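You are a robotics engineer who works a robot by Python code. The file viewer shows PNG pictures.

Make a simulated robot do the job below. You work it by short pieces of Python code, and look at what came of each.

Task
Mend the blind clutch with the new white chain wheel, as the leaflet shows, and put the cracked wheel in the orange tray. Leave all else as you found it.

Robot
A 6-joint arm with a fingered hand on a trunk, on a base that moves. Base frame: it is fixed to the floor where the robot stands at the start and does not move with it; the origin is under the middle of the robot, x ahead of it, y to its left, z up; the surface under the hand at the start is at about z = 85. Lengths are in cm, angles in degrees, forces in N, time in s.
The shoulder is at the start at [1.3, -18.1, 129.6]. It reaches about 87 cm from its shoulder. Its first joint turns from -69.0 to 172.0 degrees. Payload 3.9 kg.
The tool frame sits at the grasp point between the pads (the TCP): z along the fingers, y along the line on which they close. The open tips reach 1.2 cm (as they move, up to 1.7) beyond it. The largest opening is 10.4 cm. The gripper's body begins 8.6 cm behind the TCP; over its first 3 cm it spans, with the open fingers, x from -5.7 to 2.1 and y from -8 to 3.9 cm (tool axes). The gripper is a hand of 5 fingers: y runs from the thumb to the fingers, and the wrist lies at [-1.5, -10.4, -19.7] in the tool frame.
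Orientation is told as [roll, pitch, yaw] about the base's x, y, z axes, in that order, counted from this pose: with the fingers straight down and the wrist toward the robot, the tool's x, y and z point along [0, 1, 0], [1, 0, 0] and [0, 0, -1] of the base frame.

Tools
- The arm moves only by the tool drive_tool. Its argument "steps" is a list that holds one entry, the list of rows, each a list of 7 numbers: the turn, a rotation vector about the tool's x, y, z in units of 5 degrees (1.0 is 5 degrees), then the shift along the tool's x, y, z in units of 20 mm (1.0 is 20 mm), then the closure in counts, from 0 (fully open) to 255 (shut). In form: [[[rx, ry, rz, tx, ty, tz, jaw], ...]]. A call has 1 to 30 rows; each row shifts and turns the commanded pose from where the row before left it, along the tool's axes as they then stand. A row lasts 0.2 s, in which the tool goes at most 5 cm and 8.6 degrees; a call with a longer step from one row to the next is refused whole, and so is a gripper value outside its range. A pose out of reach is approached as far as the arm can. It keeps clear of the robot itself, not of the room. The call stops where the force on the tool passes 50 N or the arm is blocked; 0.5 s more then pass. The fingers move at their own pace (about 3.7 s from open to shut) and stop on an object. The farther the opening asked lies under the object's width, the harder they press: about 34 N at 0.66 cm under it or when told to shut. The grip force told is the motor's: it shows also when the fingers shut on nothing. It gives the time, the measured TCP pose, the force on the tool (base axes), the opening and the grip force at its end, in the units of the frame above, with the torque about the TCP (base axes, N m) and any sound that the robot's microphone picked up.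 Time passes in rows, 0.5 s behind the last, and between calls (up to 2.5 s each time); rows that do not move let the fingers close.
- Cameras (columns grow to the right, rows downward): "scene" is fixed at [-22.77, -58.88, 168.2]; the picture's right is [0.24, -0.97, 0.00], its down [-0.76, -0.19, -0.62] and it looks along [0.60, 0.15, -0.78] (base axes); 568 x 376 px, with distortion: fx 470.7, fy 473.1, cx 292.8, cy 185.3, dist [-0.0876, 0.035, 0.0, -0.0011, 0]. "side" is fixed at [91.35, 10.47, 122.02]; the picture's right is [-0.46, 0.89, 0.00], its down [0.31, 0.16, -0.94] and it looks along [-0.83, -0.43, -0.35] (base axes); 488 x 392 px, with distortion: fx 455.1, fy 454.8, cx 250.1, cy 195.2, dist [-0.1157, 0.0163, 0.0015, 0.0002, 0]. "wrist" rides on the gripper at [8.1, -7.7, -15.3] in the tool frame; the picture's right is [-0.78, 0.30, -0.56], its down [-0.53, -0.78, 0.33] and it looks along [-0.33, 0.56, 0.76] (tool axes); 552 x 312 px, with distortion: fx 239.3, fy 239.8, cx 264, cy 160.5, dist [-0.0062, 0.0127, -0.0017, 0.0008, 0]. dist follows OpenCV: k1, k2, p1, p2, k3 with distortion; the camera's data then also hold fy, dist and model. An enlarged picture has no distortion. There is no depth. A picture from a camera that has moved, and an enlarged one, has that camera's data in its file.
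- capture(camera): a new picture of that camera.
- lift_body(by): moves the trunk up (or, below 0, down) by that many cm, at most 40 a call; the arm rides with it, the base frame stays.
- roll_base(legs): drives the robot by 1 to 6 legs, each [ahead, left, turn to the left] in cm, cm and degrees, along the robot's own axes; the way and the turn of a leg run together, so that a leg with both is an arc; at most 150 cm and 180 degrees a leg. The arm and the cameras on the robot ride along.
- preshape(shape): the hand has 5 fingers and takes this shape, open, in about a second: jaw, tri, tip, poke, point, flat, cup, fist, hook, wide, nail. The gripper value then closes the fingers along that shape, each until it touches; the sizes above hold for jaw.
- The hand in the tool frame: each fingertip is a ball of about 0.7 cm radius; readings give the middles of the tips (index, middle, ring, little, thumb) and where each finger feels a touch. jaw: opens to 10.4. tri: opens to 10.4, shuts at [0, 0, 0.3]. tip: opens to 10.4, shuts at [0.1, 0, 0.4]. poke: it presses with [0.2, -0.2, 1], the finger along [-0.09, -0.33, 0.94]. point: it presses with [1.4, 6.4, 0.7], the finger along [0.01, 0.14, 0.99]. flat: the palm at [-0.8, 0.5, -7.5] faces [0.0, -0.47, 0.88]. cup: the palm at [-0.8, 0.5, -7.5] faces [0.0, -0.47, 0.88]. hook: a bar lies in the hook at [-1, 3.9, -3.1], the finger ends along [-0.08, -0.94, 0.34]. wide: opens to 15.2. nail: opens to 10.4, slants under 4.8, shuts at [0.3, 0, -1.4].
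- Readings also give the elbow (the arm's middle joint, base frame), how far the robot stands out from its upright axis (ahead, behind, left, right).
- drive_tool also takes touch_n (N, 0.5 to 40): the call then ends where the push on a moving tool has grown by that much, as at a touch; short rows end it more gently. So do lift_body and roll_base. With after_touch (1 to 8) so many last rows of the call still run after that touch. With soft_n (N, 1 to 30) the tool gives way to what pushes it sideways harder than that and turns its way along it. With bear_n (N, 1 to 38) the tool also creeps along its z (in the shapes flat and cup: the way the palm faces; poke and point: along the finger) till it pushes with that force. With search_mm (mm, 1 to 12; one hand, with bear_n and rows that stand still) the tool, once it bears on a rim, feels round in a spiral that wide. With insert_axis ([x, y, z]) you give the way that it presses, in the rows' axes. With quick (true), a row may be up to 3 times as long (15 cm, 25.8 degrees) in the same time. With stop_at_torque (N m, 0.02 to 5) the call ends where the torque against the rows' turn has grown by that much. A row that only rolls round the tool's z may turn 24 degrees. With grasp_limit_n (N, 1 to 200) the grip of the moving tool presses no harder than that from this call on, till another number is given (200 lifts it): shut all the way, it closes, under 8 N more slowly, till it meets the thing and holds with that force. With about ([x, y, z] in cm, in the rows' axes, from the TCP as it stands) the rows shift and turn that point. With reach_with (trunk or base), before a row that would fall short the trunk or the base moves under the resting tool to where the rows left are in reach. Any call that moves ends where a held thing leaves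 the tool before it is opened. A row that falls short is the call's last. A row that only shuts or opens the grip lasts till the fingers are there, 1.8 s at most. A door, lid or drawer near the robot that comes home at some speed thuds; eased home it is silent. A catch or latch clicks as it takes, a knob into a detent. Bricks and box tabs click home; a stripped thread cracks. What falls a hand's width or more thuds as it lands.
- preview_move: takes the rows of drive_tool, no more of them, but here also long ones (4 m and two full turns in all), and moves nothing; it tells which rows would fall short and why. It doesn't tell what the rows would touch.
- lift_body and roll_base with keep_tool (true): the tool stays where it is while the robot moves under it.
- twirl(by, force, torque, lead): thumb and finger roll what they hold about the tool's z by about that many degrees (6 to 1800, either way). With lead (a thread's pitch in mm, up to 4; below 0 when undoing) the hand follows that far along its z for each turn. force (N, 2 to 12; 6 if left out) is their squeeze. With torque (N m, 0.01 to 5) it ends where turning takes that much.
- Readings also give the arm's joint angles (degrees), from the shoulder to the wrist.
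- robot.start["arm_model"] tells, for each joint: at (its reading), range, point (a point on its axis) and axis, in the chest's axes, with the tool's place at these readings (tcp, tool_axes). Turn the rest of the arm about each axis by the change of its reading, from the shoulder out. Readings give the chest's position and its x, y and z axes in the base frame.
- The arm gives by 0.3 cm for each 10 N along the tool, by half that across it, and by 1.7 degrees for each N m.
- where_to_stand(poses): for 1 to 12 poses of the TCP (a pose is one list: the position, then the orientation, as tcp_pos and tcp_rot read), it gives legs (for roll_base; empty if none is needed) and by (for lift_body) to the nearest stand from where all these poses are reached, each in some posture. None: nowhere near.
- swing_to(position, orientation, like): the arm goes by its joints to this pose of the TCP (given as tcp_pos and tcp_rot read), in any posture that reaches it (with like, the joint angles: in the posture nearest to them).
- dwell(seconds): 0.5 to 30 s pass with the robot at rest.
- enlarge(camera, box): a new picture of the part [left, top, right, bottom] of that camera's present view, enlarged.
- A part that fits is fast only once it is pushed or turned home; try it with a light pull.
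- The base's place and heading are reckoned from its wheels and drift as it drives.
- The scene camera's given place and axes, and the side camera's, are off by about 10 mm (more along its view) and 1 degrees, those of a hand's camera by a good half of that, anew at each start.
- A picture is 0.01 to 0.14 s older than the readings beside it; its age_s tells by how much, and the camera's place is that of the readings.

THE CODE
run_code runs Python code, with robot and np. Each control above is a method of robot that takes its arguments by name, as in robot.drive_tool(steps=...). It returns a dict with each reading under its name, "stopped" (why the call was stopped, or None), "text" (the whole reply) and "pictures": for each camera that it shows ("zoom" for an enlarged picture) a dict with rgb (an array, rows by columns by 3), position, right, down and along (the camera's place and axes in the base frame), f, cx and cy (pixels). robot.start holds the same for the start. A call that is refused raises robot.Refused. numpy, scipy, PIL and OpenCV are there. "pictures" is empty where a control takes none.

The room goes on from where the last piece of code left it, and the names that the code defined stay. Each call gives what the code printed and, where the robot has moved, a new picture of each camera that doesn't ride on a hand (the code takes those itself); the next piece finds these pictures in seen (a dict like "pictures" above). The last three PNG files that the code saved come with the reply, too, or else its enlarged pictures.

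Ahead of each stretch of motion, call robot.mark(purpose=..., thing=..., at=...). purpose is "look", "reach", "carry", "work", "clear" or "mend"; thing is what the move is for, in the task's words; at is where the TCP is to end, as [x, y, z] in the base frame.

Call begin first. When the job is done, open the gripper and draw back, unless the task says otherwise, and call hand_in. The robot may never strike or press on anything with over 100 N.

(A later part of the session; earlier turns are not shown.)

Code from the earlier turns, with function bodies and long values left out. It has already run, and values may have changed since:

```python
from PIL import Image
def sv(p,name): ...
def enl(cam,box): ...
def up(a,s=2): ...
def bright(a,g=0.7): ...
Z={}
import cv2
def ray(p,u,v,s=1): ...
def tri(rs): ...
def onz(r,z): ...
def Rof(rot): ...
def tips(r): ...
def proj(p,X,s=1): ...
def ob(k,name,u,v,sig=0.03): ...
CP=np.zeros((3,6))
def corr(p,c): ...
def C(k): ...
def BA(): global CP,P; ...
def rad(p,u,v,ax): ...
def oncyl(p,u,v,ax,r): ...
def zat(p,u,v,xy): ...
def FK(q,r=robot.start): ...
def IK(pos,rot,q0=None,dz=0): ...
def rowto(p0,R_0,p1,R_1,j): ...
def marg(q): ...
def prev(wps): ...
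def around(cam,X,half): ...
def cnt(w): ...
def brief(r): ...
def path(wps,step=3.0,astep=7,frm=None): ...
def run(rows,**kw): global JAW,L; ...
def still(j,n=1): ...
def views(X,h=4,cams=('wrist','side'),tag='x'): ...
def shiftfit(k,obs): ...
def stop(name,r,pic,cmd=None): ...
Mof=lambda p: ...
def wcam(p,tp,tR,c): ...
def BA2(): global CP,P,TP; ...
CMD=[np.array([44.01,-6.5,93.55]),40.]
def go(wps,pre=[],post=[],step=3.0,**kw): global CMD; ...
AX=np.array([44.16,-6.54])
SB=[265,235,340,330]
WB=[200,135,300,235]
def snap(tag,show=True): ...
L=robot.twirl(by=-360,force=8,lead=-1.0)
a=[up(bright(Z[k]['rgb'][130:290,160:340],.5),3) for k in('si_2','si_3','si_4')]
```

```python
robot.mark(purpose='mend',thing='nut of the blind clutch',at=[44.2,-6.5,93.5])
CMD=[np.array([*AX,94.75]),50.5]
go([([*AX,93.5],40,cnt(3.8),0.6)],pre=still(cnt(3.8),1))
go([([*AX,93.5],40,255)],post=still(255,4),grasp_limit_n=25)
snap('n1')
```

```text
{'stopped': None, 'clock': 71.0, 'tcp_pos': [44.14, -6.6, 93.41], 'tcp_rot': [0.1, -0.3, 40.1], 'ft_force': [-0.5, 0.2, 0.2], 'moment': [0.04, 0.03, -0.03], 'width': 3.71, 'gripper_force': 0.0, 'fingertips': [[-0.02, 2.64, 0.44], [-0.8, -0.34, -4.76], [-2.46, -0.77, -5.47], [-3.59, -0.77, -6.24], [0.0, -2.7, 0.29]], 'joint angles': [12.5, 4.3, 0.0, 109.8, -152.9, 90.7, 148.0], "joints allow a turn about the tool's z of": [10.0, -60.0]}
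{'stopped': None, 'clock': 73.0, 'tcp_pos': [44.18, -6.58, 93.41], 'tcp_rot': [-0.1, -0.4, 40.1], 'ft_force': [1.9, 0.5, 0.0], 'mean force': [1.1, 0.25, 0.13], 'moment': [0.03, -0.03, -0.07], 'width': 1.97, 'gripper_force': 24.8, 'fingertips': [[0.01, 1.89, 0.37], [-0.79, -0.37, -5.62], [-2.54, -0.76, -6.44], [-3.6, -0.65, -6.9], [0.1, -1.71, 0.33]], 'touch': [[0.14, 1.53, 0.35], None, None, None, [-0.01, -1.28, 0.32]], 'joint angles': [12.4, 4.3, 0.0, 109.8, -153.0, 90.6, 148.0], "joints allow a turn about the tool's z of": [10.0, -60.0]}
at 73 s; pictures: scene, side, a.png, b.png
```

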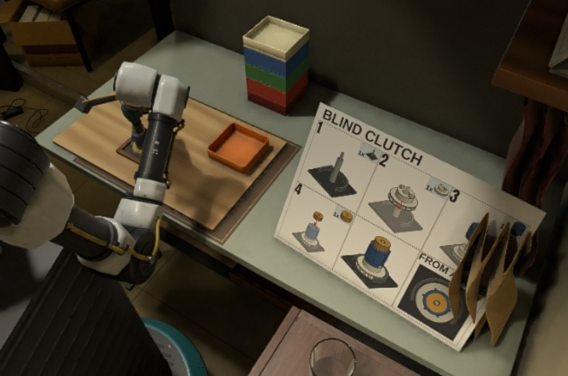

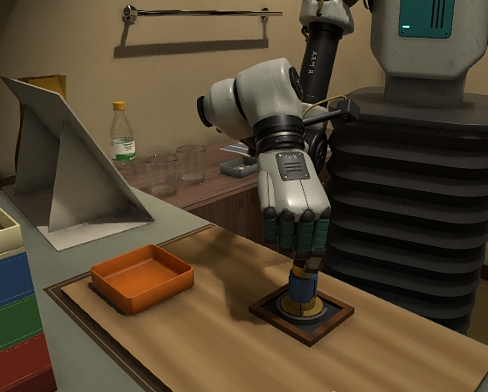

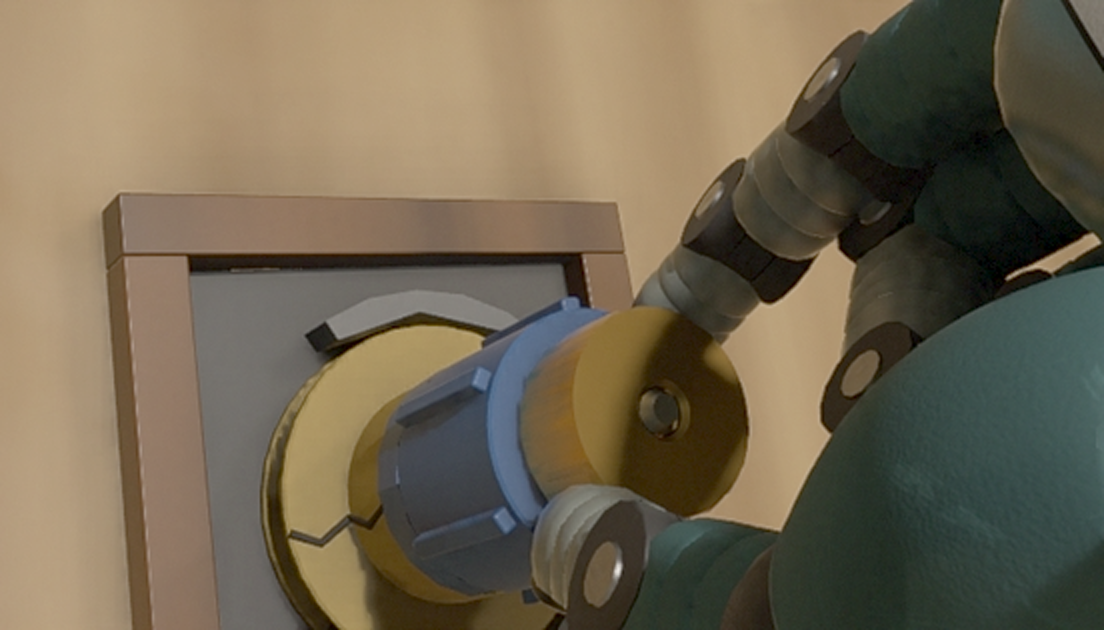

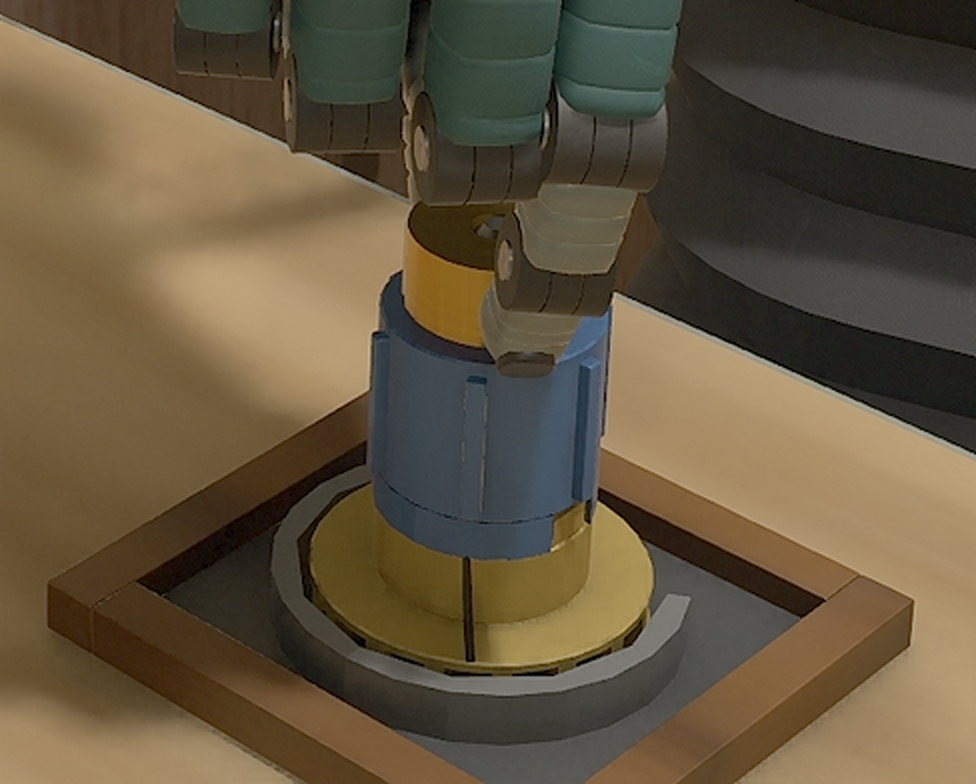

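```python
robot.mark(purpose='work',thing='nut of the blind clutch',at=[44.2,-6.5,93.5])
r=run([[0,0,-0.6,0,0,0,255]]*10,stop_at_torque=0.3); print(r['text'][-300:])
CMD[1]=r['tcp_rot'][2] if r['stopped'] else 70.
snap('n2')
```

```text
{'stopped': None, 'clock': 75.3, 'tcp_pos': [44.31, -6.56, 93.45], 'tcp_rot': [-0.1, -0.4, 69.7], 'ft_force': [0.9, -1.2, 1.2], 'moment': [0.05, -0.03, -0.23], 'width': 1.89, 'gripper_force': 25.4, 'fingertips': [[0.01, 1.89, 0.37], [-0.76, -0.25, -5.82], [-2.51, -0.49, -6.63], [-3.66, -0.6, -7.04], [0.42, -1.75, 0.33]], 'touch': [[0.03, 1.38, 0.37], None, None, None, [0.41, -1.25, 0.3]], 'joint angles': [19.9, 6.4, 0.0, 96.7, -138.5, 98.7, 121.8], "joints allow a turn about the tool's z of": [40.0, -30.0]}
]
joints allow a turn about the tool's z of: [40.0, -30.0]
trunk travel left (down, up): [-39.8, 5.9]
robot x, y, heading: [0.56, 0.18, 0.0]
stands out: [50.9, 28.4, 28.4, 28.5]
chest position: [-2.53, -0.24, 129.56]
chest axes: [[0.9999, 0.0, -0.0112], [0.0, 1.0, 0.0021], [0.0112, -0.0021, 0.9999]]
at 75 s; pictures: scene, side, a.png, b.png
```

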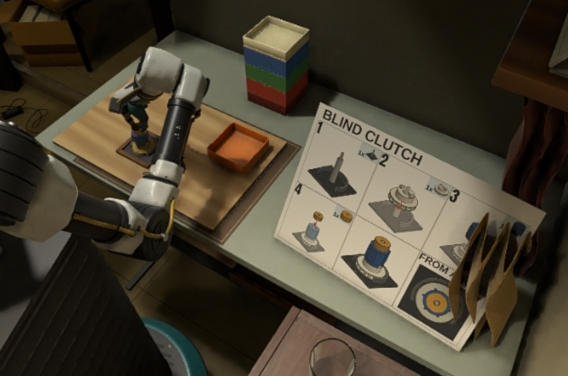

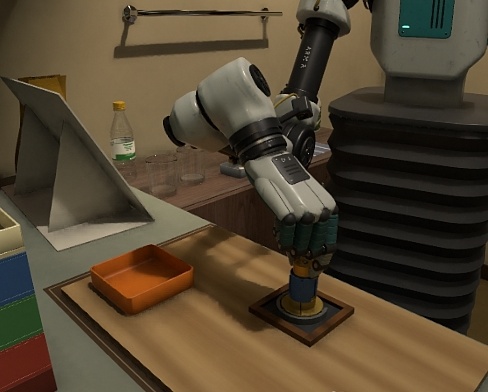

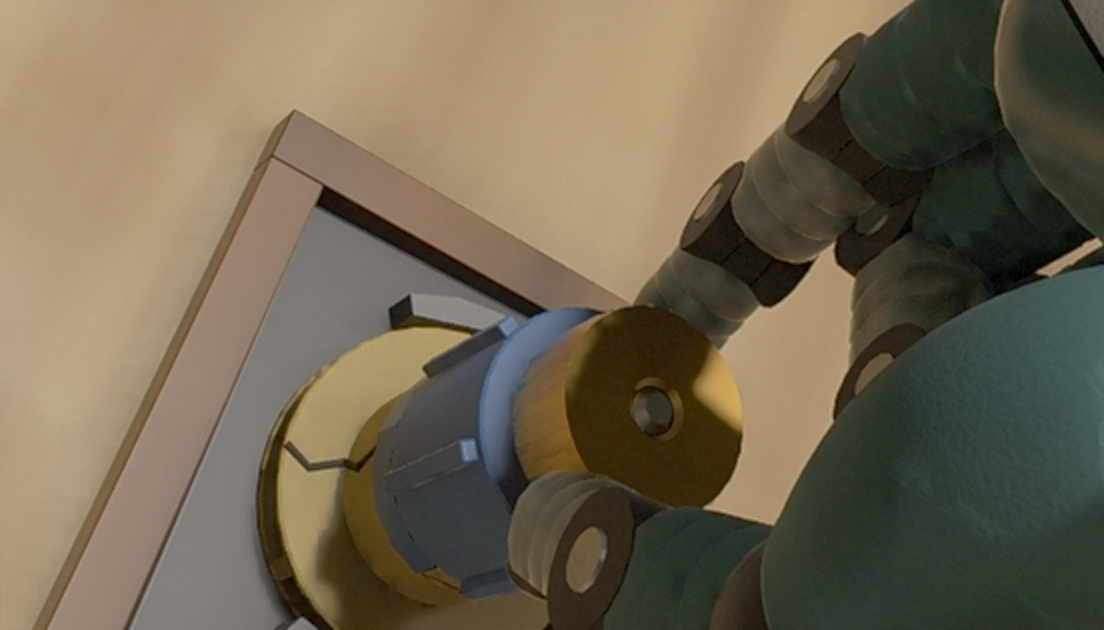

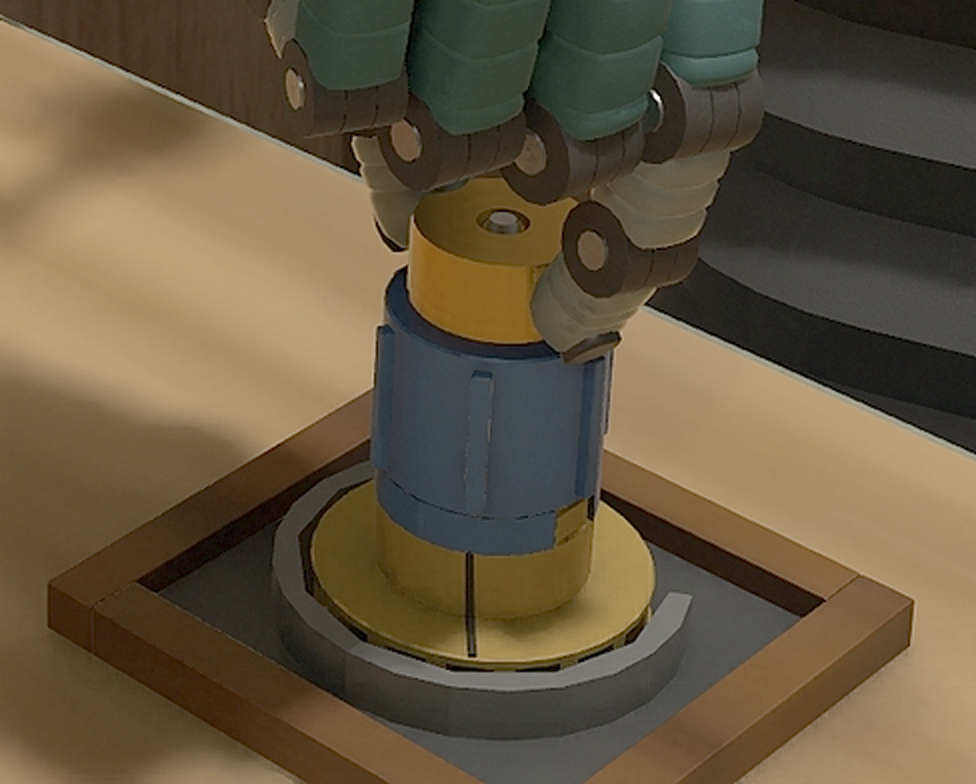

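```python
def close():
    return [enl('side',[284,252,322,282]),enl('wrist',[252,182,296,220])]
A=close()
r=run([[0,0,-0.4,0,0,0,255]]*3+still(255,3),stop_at_torque=0.3); CMD[1]+=6
B=close()
def enh(a):
    g=cv2.cvtColor(a,cv2.COLOR_RGB2LAB); g[...,0]=cv2.createCLAHE(4,(4,4)).apply(g[...,0]); return cv2.cvtColor(g,cv2.COLOR_LAB2RGB)
Image.fromarray(np.vstack([up(enh(A[0]['rgb'])),up(enh(B[0]['rgb']))])).save('a.png')
Image.fromarray(np.vstack([up(enh(A[1]['rgb'])),up(enh(B[1]['rgb']))])).save('b.png')
```

```text
{'stopped': None, 'clock': 77.0, 'tcp_pos': [44.17, -6.44, 93.39], 'tcp_rot': [-0.1, -0.4, 76.1], 'ft_force': [-1.3, 2.8, -0.3], 'mean force': [-1.24, 1.3, 0.22], 'moment': [0.16, 0.01, 0.04], 'width': 1.88, 'gripper_force': 25.1, 'fingertips': [[0.18, 1.58, 0.41], [-0.76, -0.25, -5.82], [-2.51, -0.49, -6.63], [-3.66, -0.6, -7.04], [-1.04, -1.71, 0.24]], 'touch': [[-0.02, 1.3, 0.39], None, None, None, [-0.77, -1.21, 0.06]], 'joint angles': [21.5, 6.3, 0.0, 93.9, -136.8, 101.2, 116.1], "joints allow a turn about the tool's z of": [50.0, -30.0]}
at 77 s; pictures: scene, side, a.png, b.png
```

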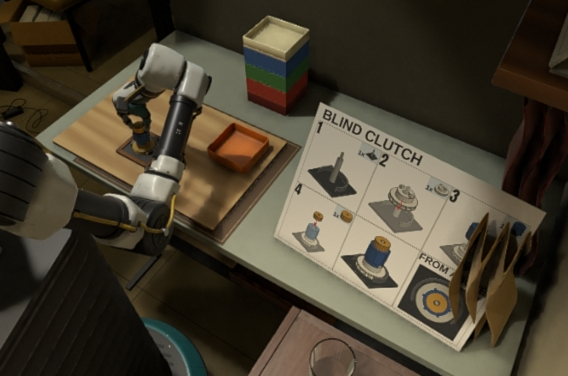

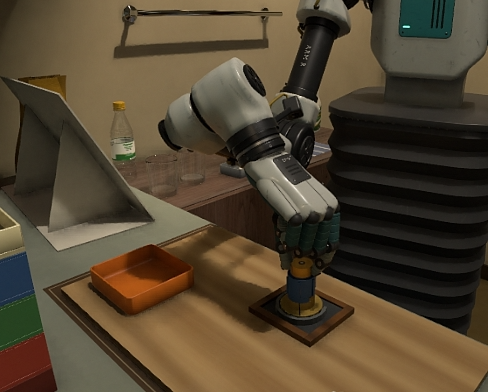

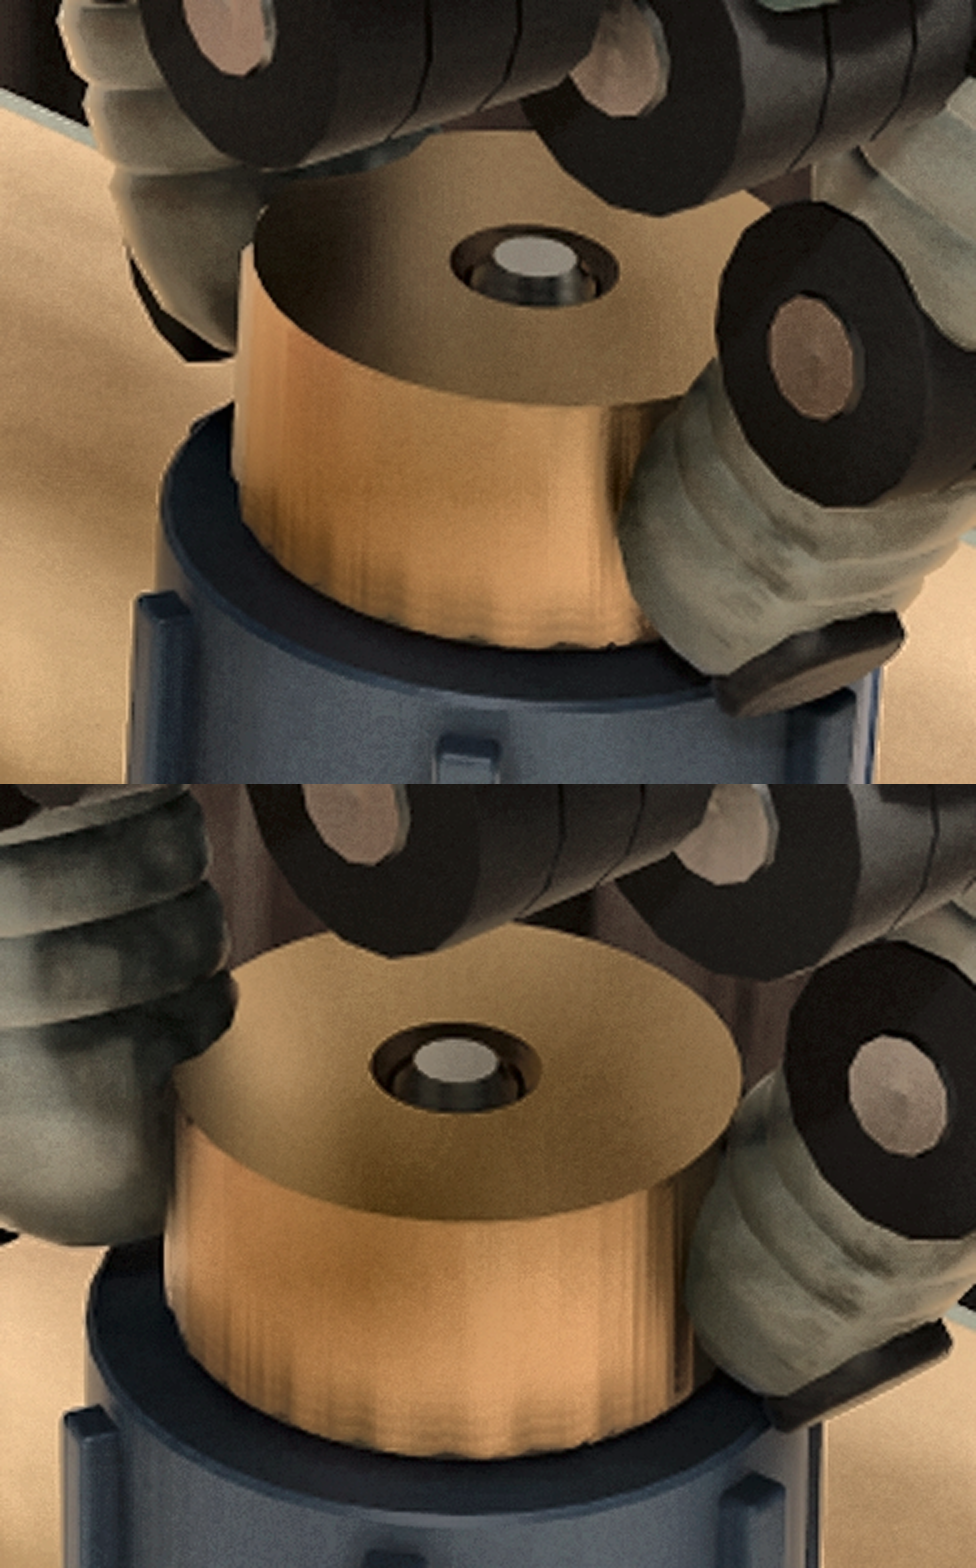

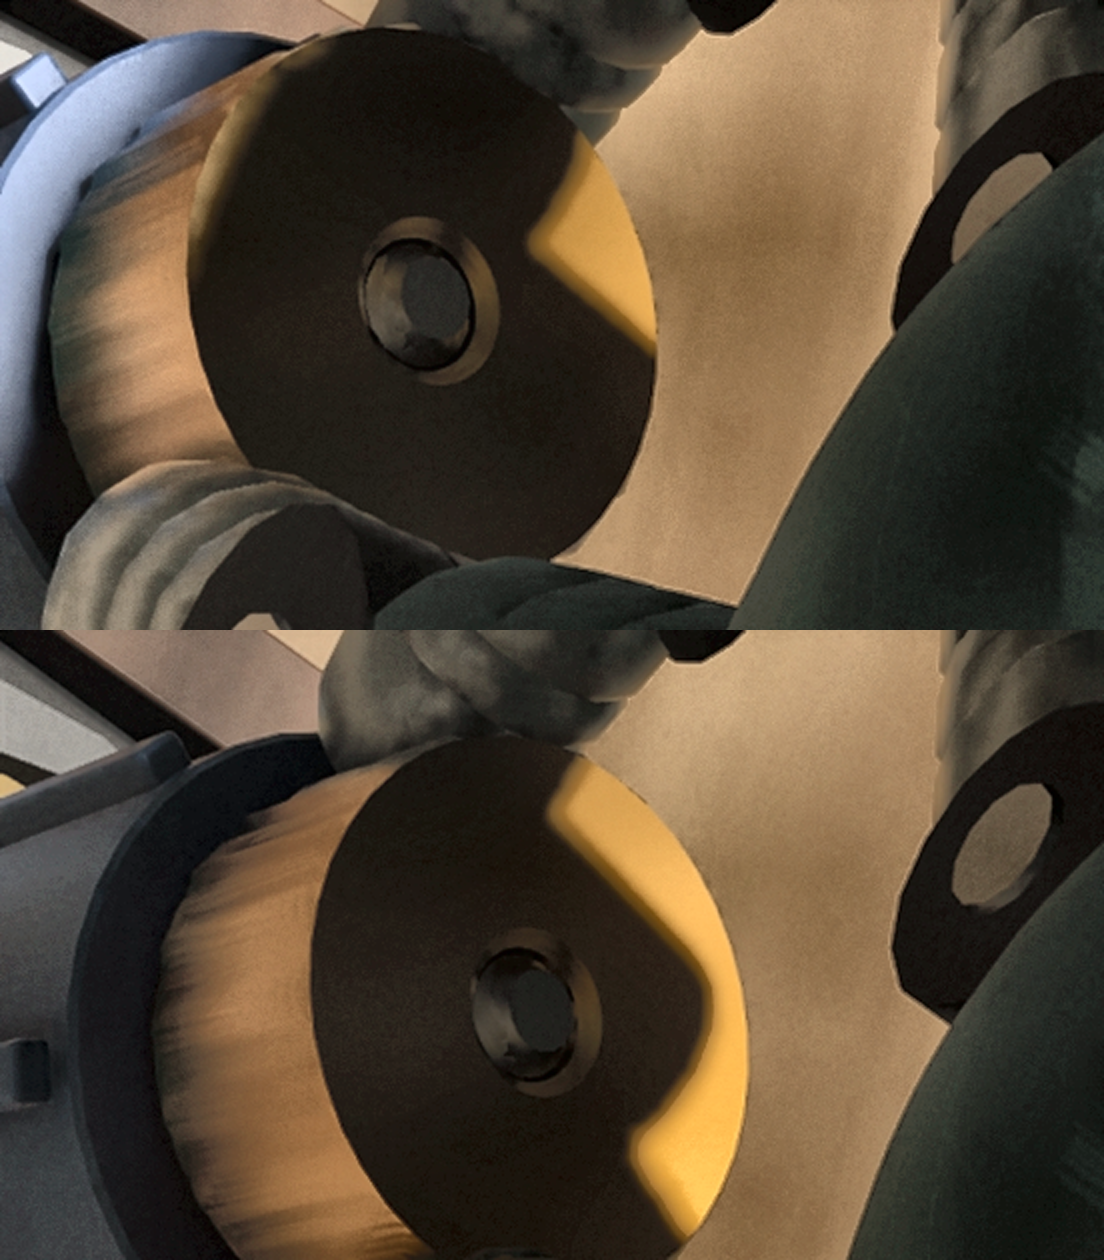

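```python
run([[0,0,0,0,0,-0.05,cnt(3.4)]],grasp_limit_n=8)
snap('n3',False); A=close()
L=robot.twirl(by=-360,force=5); print(L['text'])
B=close()
Image.fromarray(np.vstack([up(bright(A[0]['rgb'])),up(bright(B[0]['rgb']))])).save('c.png')
snap('n4')
```

```text
{'stopped': None, 'clock': 77.8, 'tcp_pos': [44.3, -6.45, 93.58], 'tcp_rot': [-0.2, -0.2, 76.1], 'ft_force': [0.3, 0.0, -0.8], 'moment': [-0.01, 0.01, 0.05], 'width': 3.03, 'gripper_force': 0.1, 'fingertips': [[0.2, 2.23, 0.4], [-0.79, -0.22, -5.75], [-2.55, -0.52, -6.34], [-3.63, -0.67, -6.81], [-0.96, -2.41, 0.21]], 'joint angles': [21.6, 6.2, 0.0, 93.9, -137.1, 101.4, 116.1], "joints allow a turn about the tool's z of": [50.0, -30.0]}
clock: 102.5
tcp_pos: [44.33, -6.52, 93.6]
tcp_rot: [-0.2, -0.2, 76.1]
ft_force: [-0.1, 0.4, -0.2]
mean force: [0.58, -0.01, 0.14]
moment: [0.0, 0.01, 0.04]
width: 3.22
gripper_force: 0.1
shape: tip
fingertips: [[0.16, 2.36, 0.38], [-0.92, -0.26, -4.92], [-2.35, -0.61, -5.72], [-3.53, -0.73, -6.33], [-0.02, -2.24, 0.28]]
joint angles: [21.6, 6.2, 0.0, 94.1, -137.1, 101.5, 116.2]
elbow: [15.77, -21.63, 99.98]
trunk travel left (down, up): [-39.8, 5.9]
robot x, y, heading: [0.56, 0.18, 0.0]
stands out: [50.8, 28.4, 28.4, 28.4]
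chest position: [-2.53, -0.23, 129.56]
chest axes: [[0.9999, 0.0, -0.0112], [0.0, 1.0, 0.002], [0.0112, -0.002, 0.9999]]
fingers rolled: -358.0
strokes: 11
at 102 s; pictures: scene, side, c.png, a.png, b.png
```

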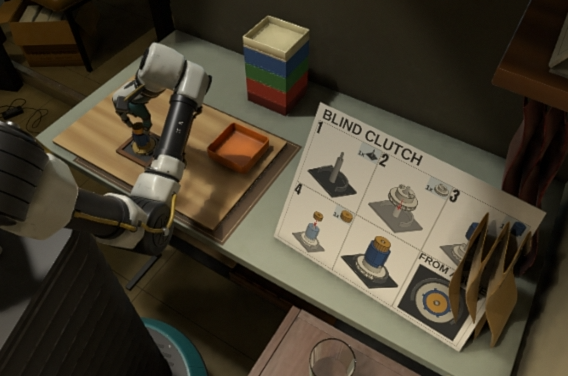

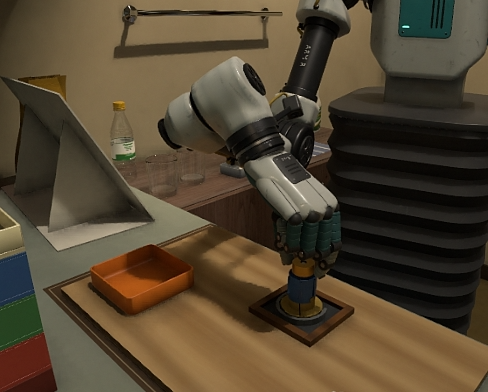

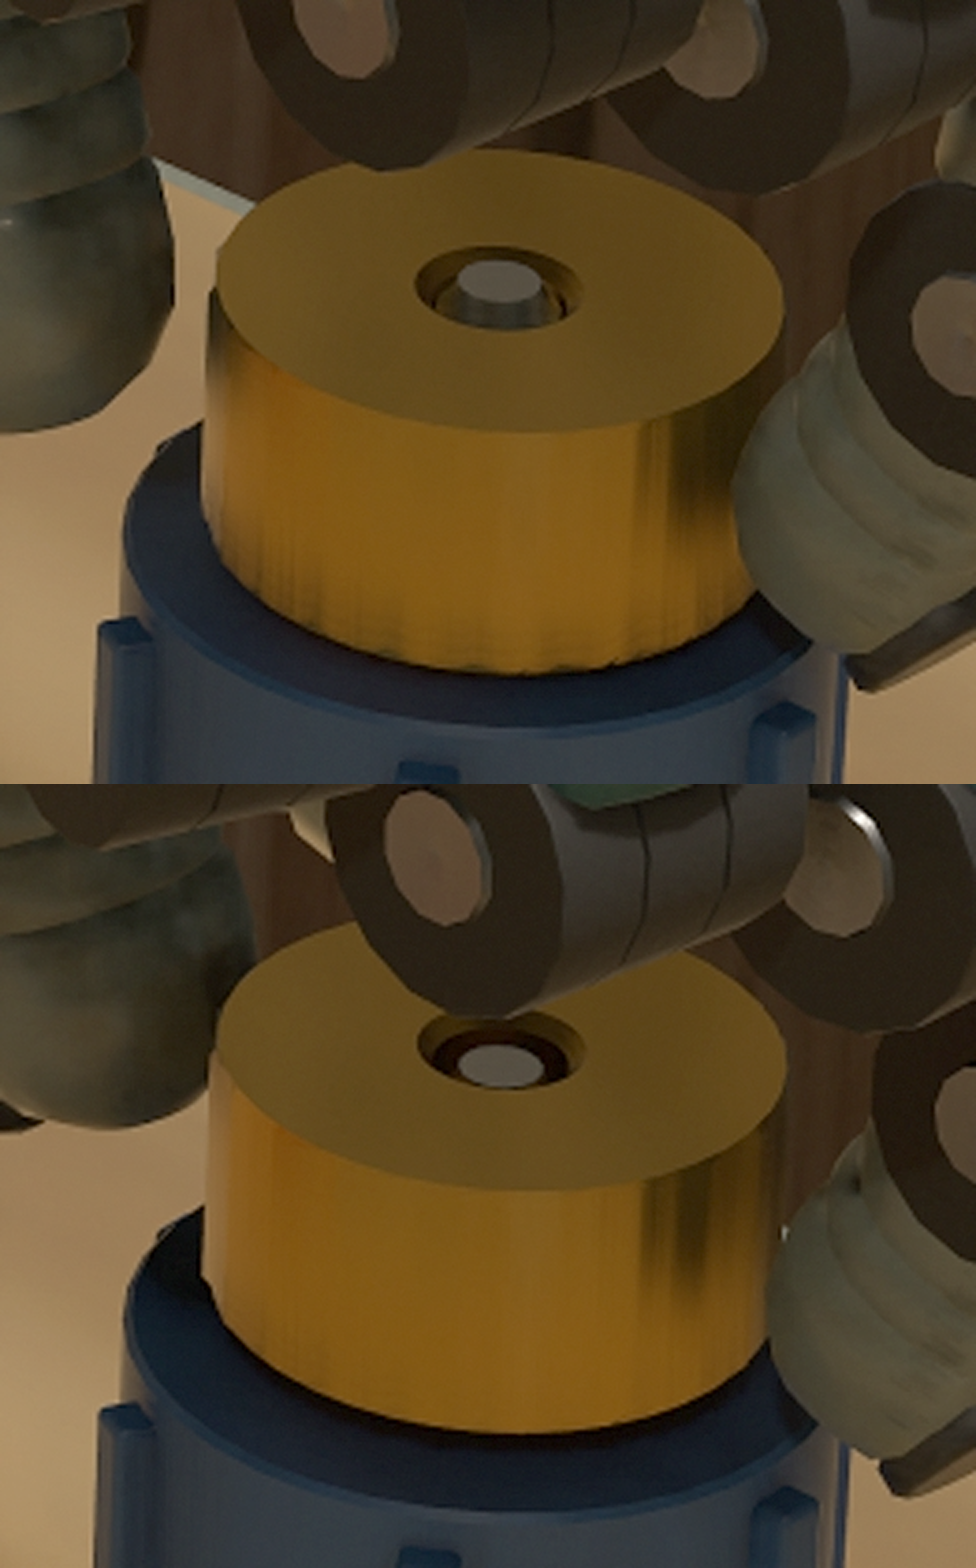

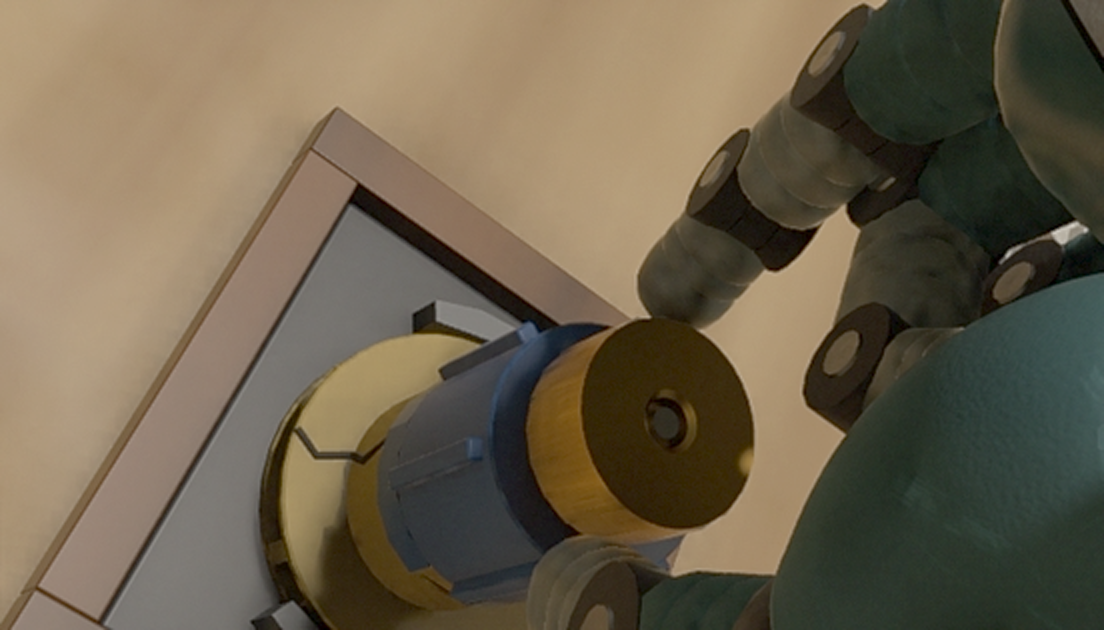

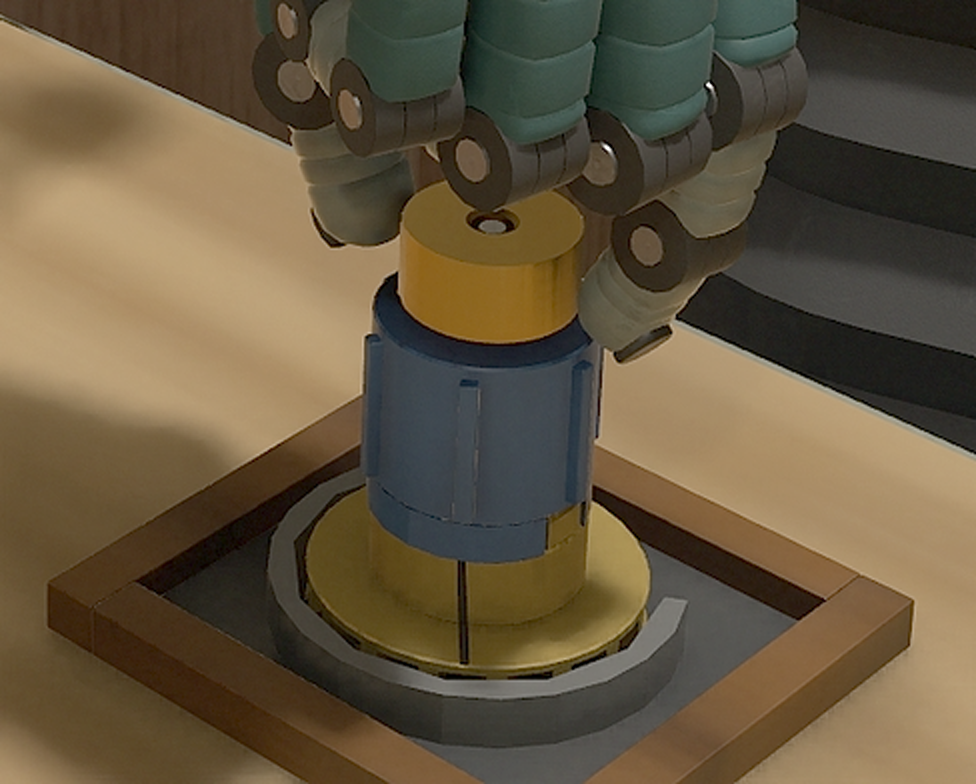

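```python
NB=[278,238,328,286]
def nutz(p=None):
    p=p or enl('side',NB); q=corr(p,CP[1]); a=cv2.GaussianBlur(p['rgb'].astype(float),(0,0),.8)
    d=q['position'][:2]-P['pin'][:2]; d/=np.linalg.norm(d); xy=P['pin'][:2]+1.38*d
    zs=np.arange(91.8,95,.005); uv=proj(q,np.c_[np.tile(xy,(len(zs),1)),zs])
    from scipy.ndimage import map_coordinates
    s=map_coordinates(a[...,0]-a[...,2],[uv[:,1],uv[:,0]],order=1); return zs[np.argmax(s>0.4*s.max())],p
zs=[nutz()[0]]; print(zs)
for i in range(2):
    run([[0,0,0,0,0,-0.06,cnt(3.3)]]) if i else None
    L=robot.twirl(by=-390,force=5); print(L['fingers rolled'],L['strokes'],L['stopped'],L['tcp_pos'],L.get('mean force'),[l for l in L['text'].split('\n') if 'sound' in l or 'heard' in l])
    z,p=nutz(); zs.append(z); print(zs)
    if zs[-1]-zs[-2]<0.09: break
Image.fromarray(up(bright(p['rgb']))).save('c.png'); snap('n5')
```

```text
[np.float64(92.55499999999931)]
-388.0 12 None [44.35, -6.51, 93.58] [0.31, 1.08, 0.26] []
[np.float64(92.55499999999931), np.float64(92.71499999999916)]
{'stopped': None, 'clock': 129.4, 'tcp_pos': [44.3, -6.47, 93.75], 'tcp_rot': [-0.2, -0.2, 76.1], 'ft_force': [-0.6, -0.4, 0.4], 'moment': [0.0, 0.02, 0.03], 'width': 3.29, 'gripper_force': 0.1, 'fingertips': [[0.06, 2.33, 0.39], [-0.91, -0.4, -4.61], [-2.5, -0.72, -5.48], [-3.58, -0.82, -6.23], [-0.01, -2.43, 0.32]], 'joint angles': [21.7, 6.3, 0.0, 94.2, -137.0, 101.7, 116.4], "joints allow a turn about the tool's z of": [50.0, -20.0]}
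-390.0 11 None [44.31, -6.44, 93.74] [0.04, 0.03, -0.08] []
[np.float64(92.55499999999931), np.float64(92.71499999999916), np.float64(92.76499999999912)]
at 154 s; pictures: scene, side, c.png, a.png, b.png
```

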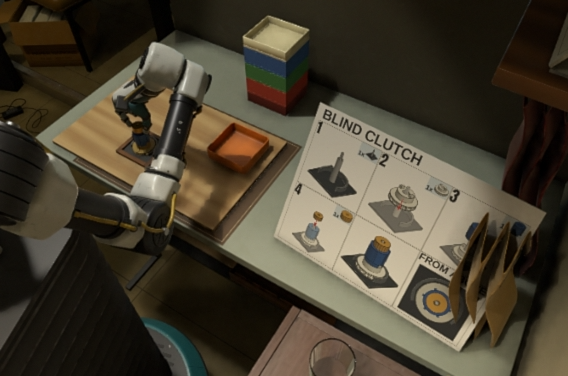

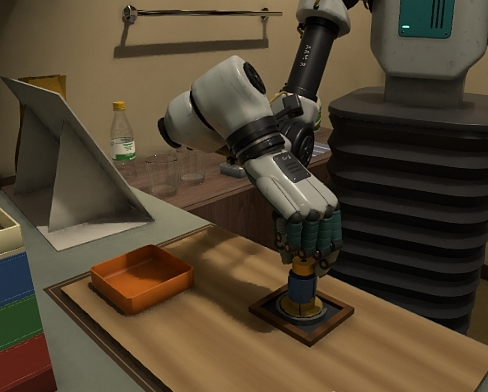

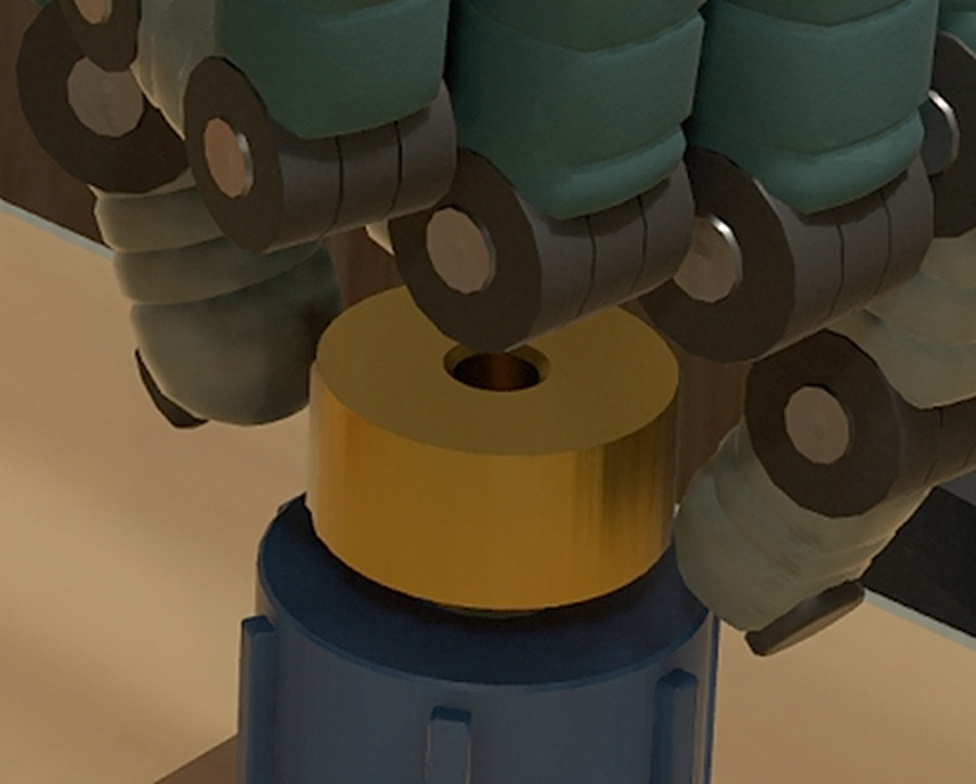

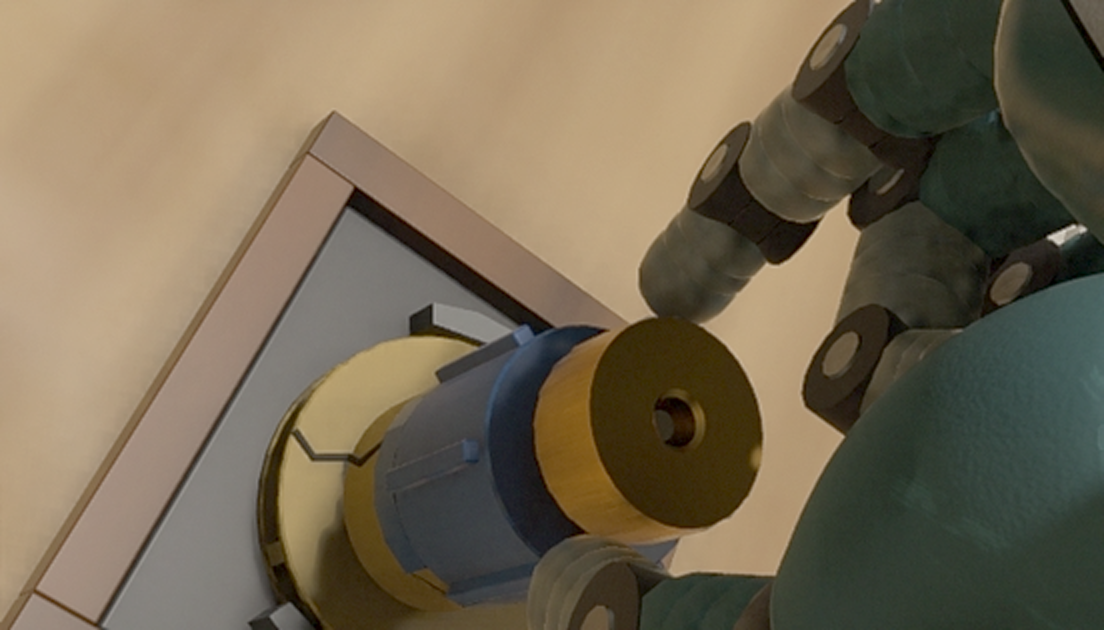

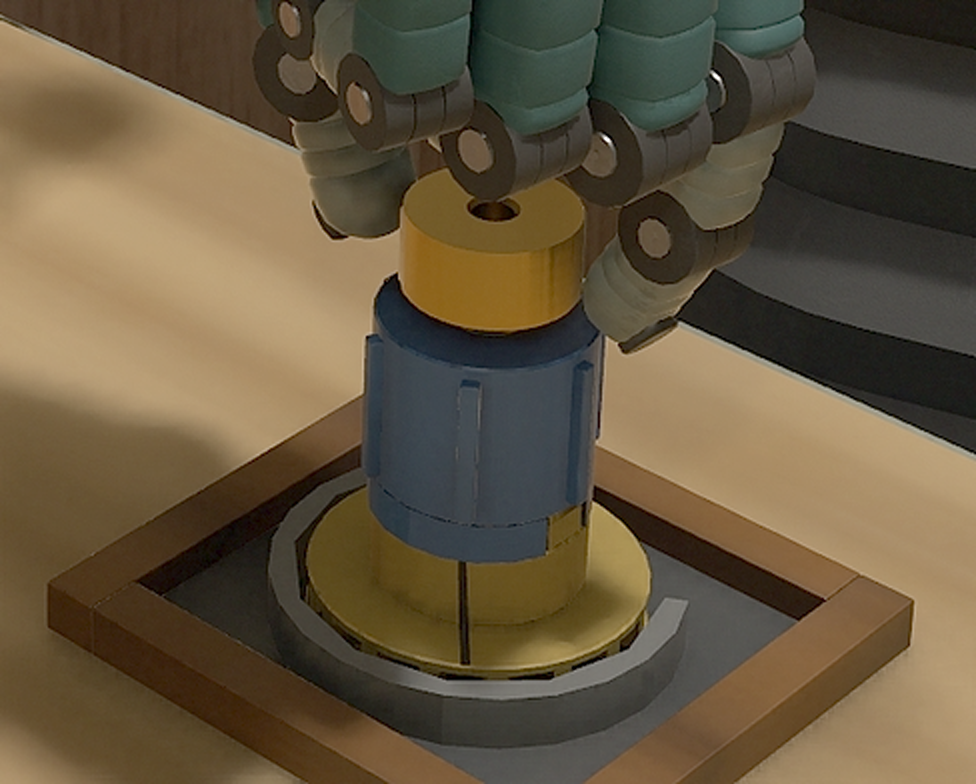

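```python
CMD=[np.array([*AX,93.72]),76.]
robot.mark(purpose='carry',thing='nut of the blind clutch',at=[52,-16.5,87.5])
go([([*AX,93.9],76,cnt(3.3))],post=still(255,3),grasp_limit_n=6)
snap('n6',False); print(nutz()[0])
go([([*AX,94.3],76,255,0.15)],post=still(255,3))
z,p=nutz(); print(z); snap('n7')
```

```text
{'stopped': None, 'clock': 155.8, 'tcp_pos': [44.28, -6.43, 93.78], 'tcp_rot': [-0.2, -0.2, 76.1], 'ft_force': [0.4, 1.7, 0.6], 'mean force': [0.4, 1.37, -0.05], 'moment': [-0.02, 0.0, -0.01], 'width': 2.51, 'gripper_force': 6.0, 'fingertips': [[0.0, 1.78, 0.39], [-0.86, -0.39, -5.64], [-2.52, -0.75, -6.27], [-3.61, -0.63, -6.86], [-0.04, -1.93, 0.25]], 'touch': [[0.01, 1.24, 0.34], None, None, None, [-0.06, -1.44, 0.31]], 'joint angles': [21.7, 6.3, 0.0, 94.3, -137.0, 101.7, 116.4], "joints allow a turn about the tool's z of": [50.0, -20.0]}
92.82999999999906
{'stopped': None, 'clock': 157.1, 'tcp_pos': [44.24, -6.52, 94.18], 'tcp_rot': [-0.2, -0.2, 76.1], 'ft_force': [0.1, 1.8, -1.2], 'mean force': [0.44, 0.86, -0.78], 'moment': [0.01, -0.03, -0.02], 'width': 2.5, 'gripper_force': 5.9, 'fingertips': [[0.0, 1.78, 0.39], [-0.81, -0.18, -5.74], [-2.51, -0.39, -6.53], [-3.67, -0.59, -7.11], [0.0, -2.01, 0.34]], 'touch': [[-0.03, 1.33, 0.45], None, None, None, [0.11, -1.45, 0.27]], 'joint angles': [22.0, 6.3, 0.0, 94.7, -136.9, 102.3, 116.9], "joints allow a turn about the tool's z of": [50.0, -20.0]}
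93.23499999999869
at 157 s; pictures: scene, side, a.png, b.png
```

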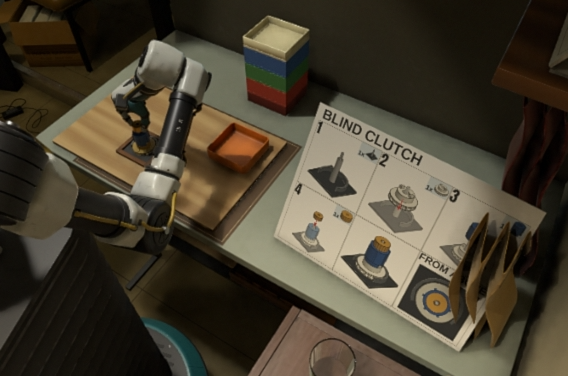

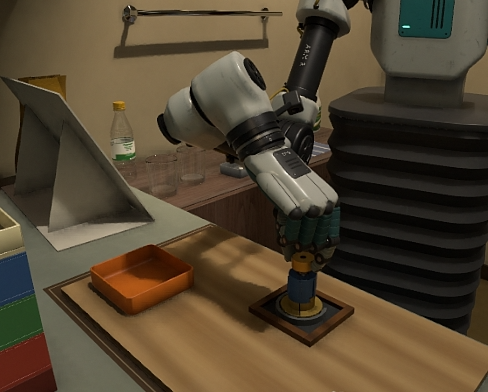

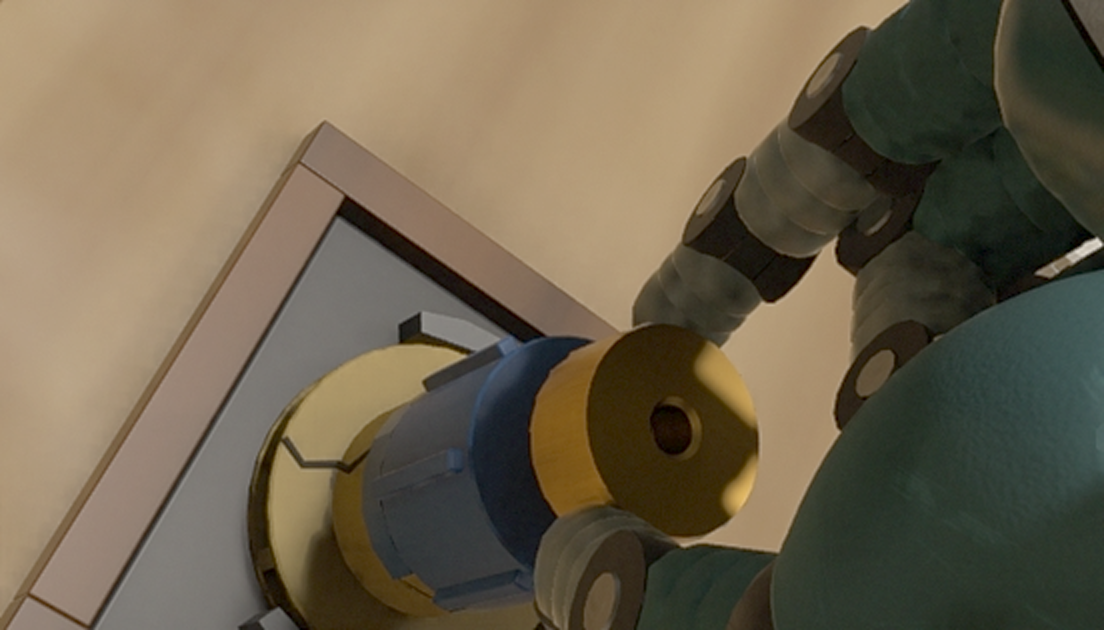

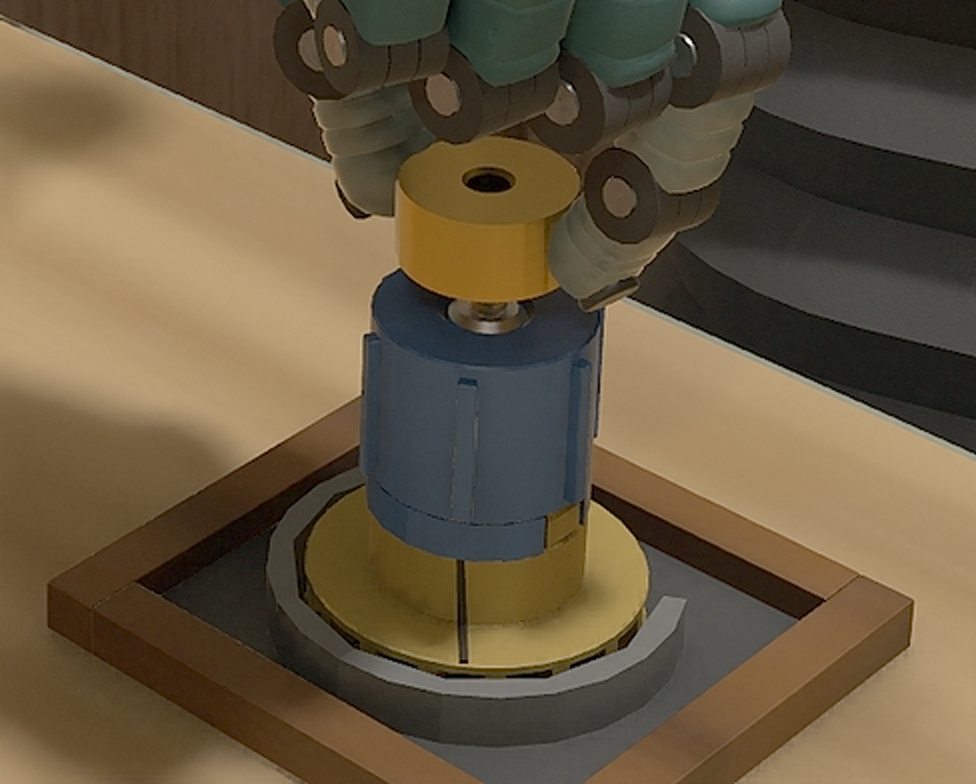

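```python
NP=np.array([52,-16.5])
go([([*AX,95.6],76,255,0.5),([46,-9,96],72,255,2.5),([50.5,-14.6,93.5],60,255,2.5),([*NP,90],56,255,2),([*NP,88.1],56,255,1)])
go([([*NP,87.1],56,255,0.15)],touch_n=1.5)
views([*NP,87],4,tag='np')
```

```text
{'stopped': None, 'clock': 160.3, 'tcp_pos': [52.02, -16.33, 88.01], 'tcp_rot': [-0.4, -0.4, 56.3], 'ft_force': [0.0, -0.6, 0.3], 'moment': [0.0, 0.01, 0.0], 'width': 2.5, 'gripper_force': 5.9, 'fingertips': [[0.0, 1.78, 0.39], [-0.81, -0.18, -5.74], [-2.55, -0.41, -6.46], [-3.67, -0.59, -7.11], [0.01, -1.91, 0.29]], 'touch': [[0.03, 1.35, 0.46], None, None, None, [0.01, -1.43, 0.24]], 'joint angles': [25.3, 17.1, 0.0, 75.0, -132.2, 81.0, 119.6], "joints allow a turn about the tool's z of": [40.0, -90.0]}
{'stopped': "stopped in row 7: the force on the tool changed by as much as was asked; the commanded pose now lies on the row's line, as far along as the tool got", 'clock': 162.1, 'tcp_pos': [52.2, -16.59, 87.36], 'tcp_rot': [-0.4, -0.4, 56.3], 'ft_force': [-0.4, -0.8, -0.7], 'moment': [-0.02, 0.02, 0.07], 'width': 2.51, 'gripper_force': 5.7, 'fingertips': [[0.0, 1.78, 0.39], [-0.81, -0.18, -5.74], [-2.55, -0.41, -6.46], [-3.67, -0.59, -7.11], [0.03, -1.93, 0.15]], 'touch': [[0.03, 1.33, 0.43], None, None, None, [0.01, -1.41, 0.39]], 'joint angles': [25.1, 17.0, 0.0, 74.1, -132.2, 80.2, 118.8], "joints allow a turn about the tool's z of": [40.0, -80.0], 'stopped in row 7': "the force on the tool changed by as much as was asked; the commanded pose now lies on the row's line, as far along as the tool got"}
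at 162 s; pictures: scene, side, a.png, b.png
```

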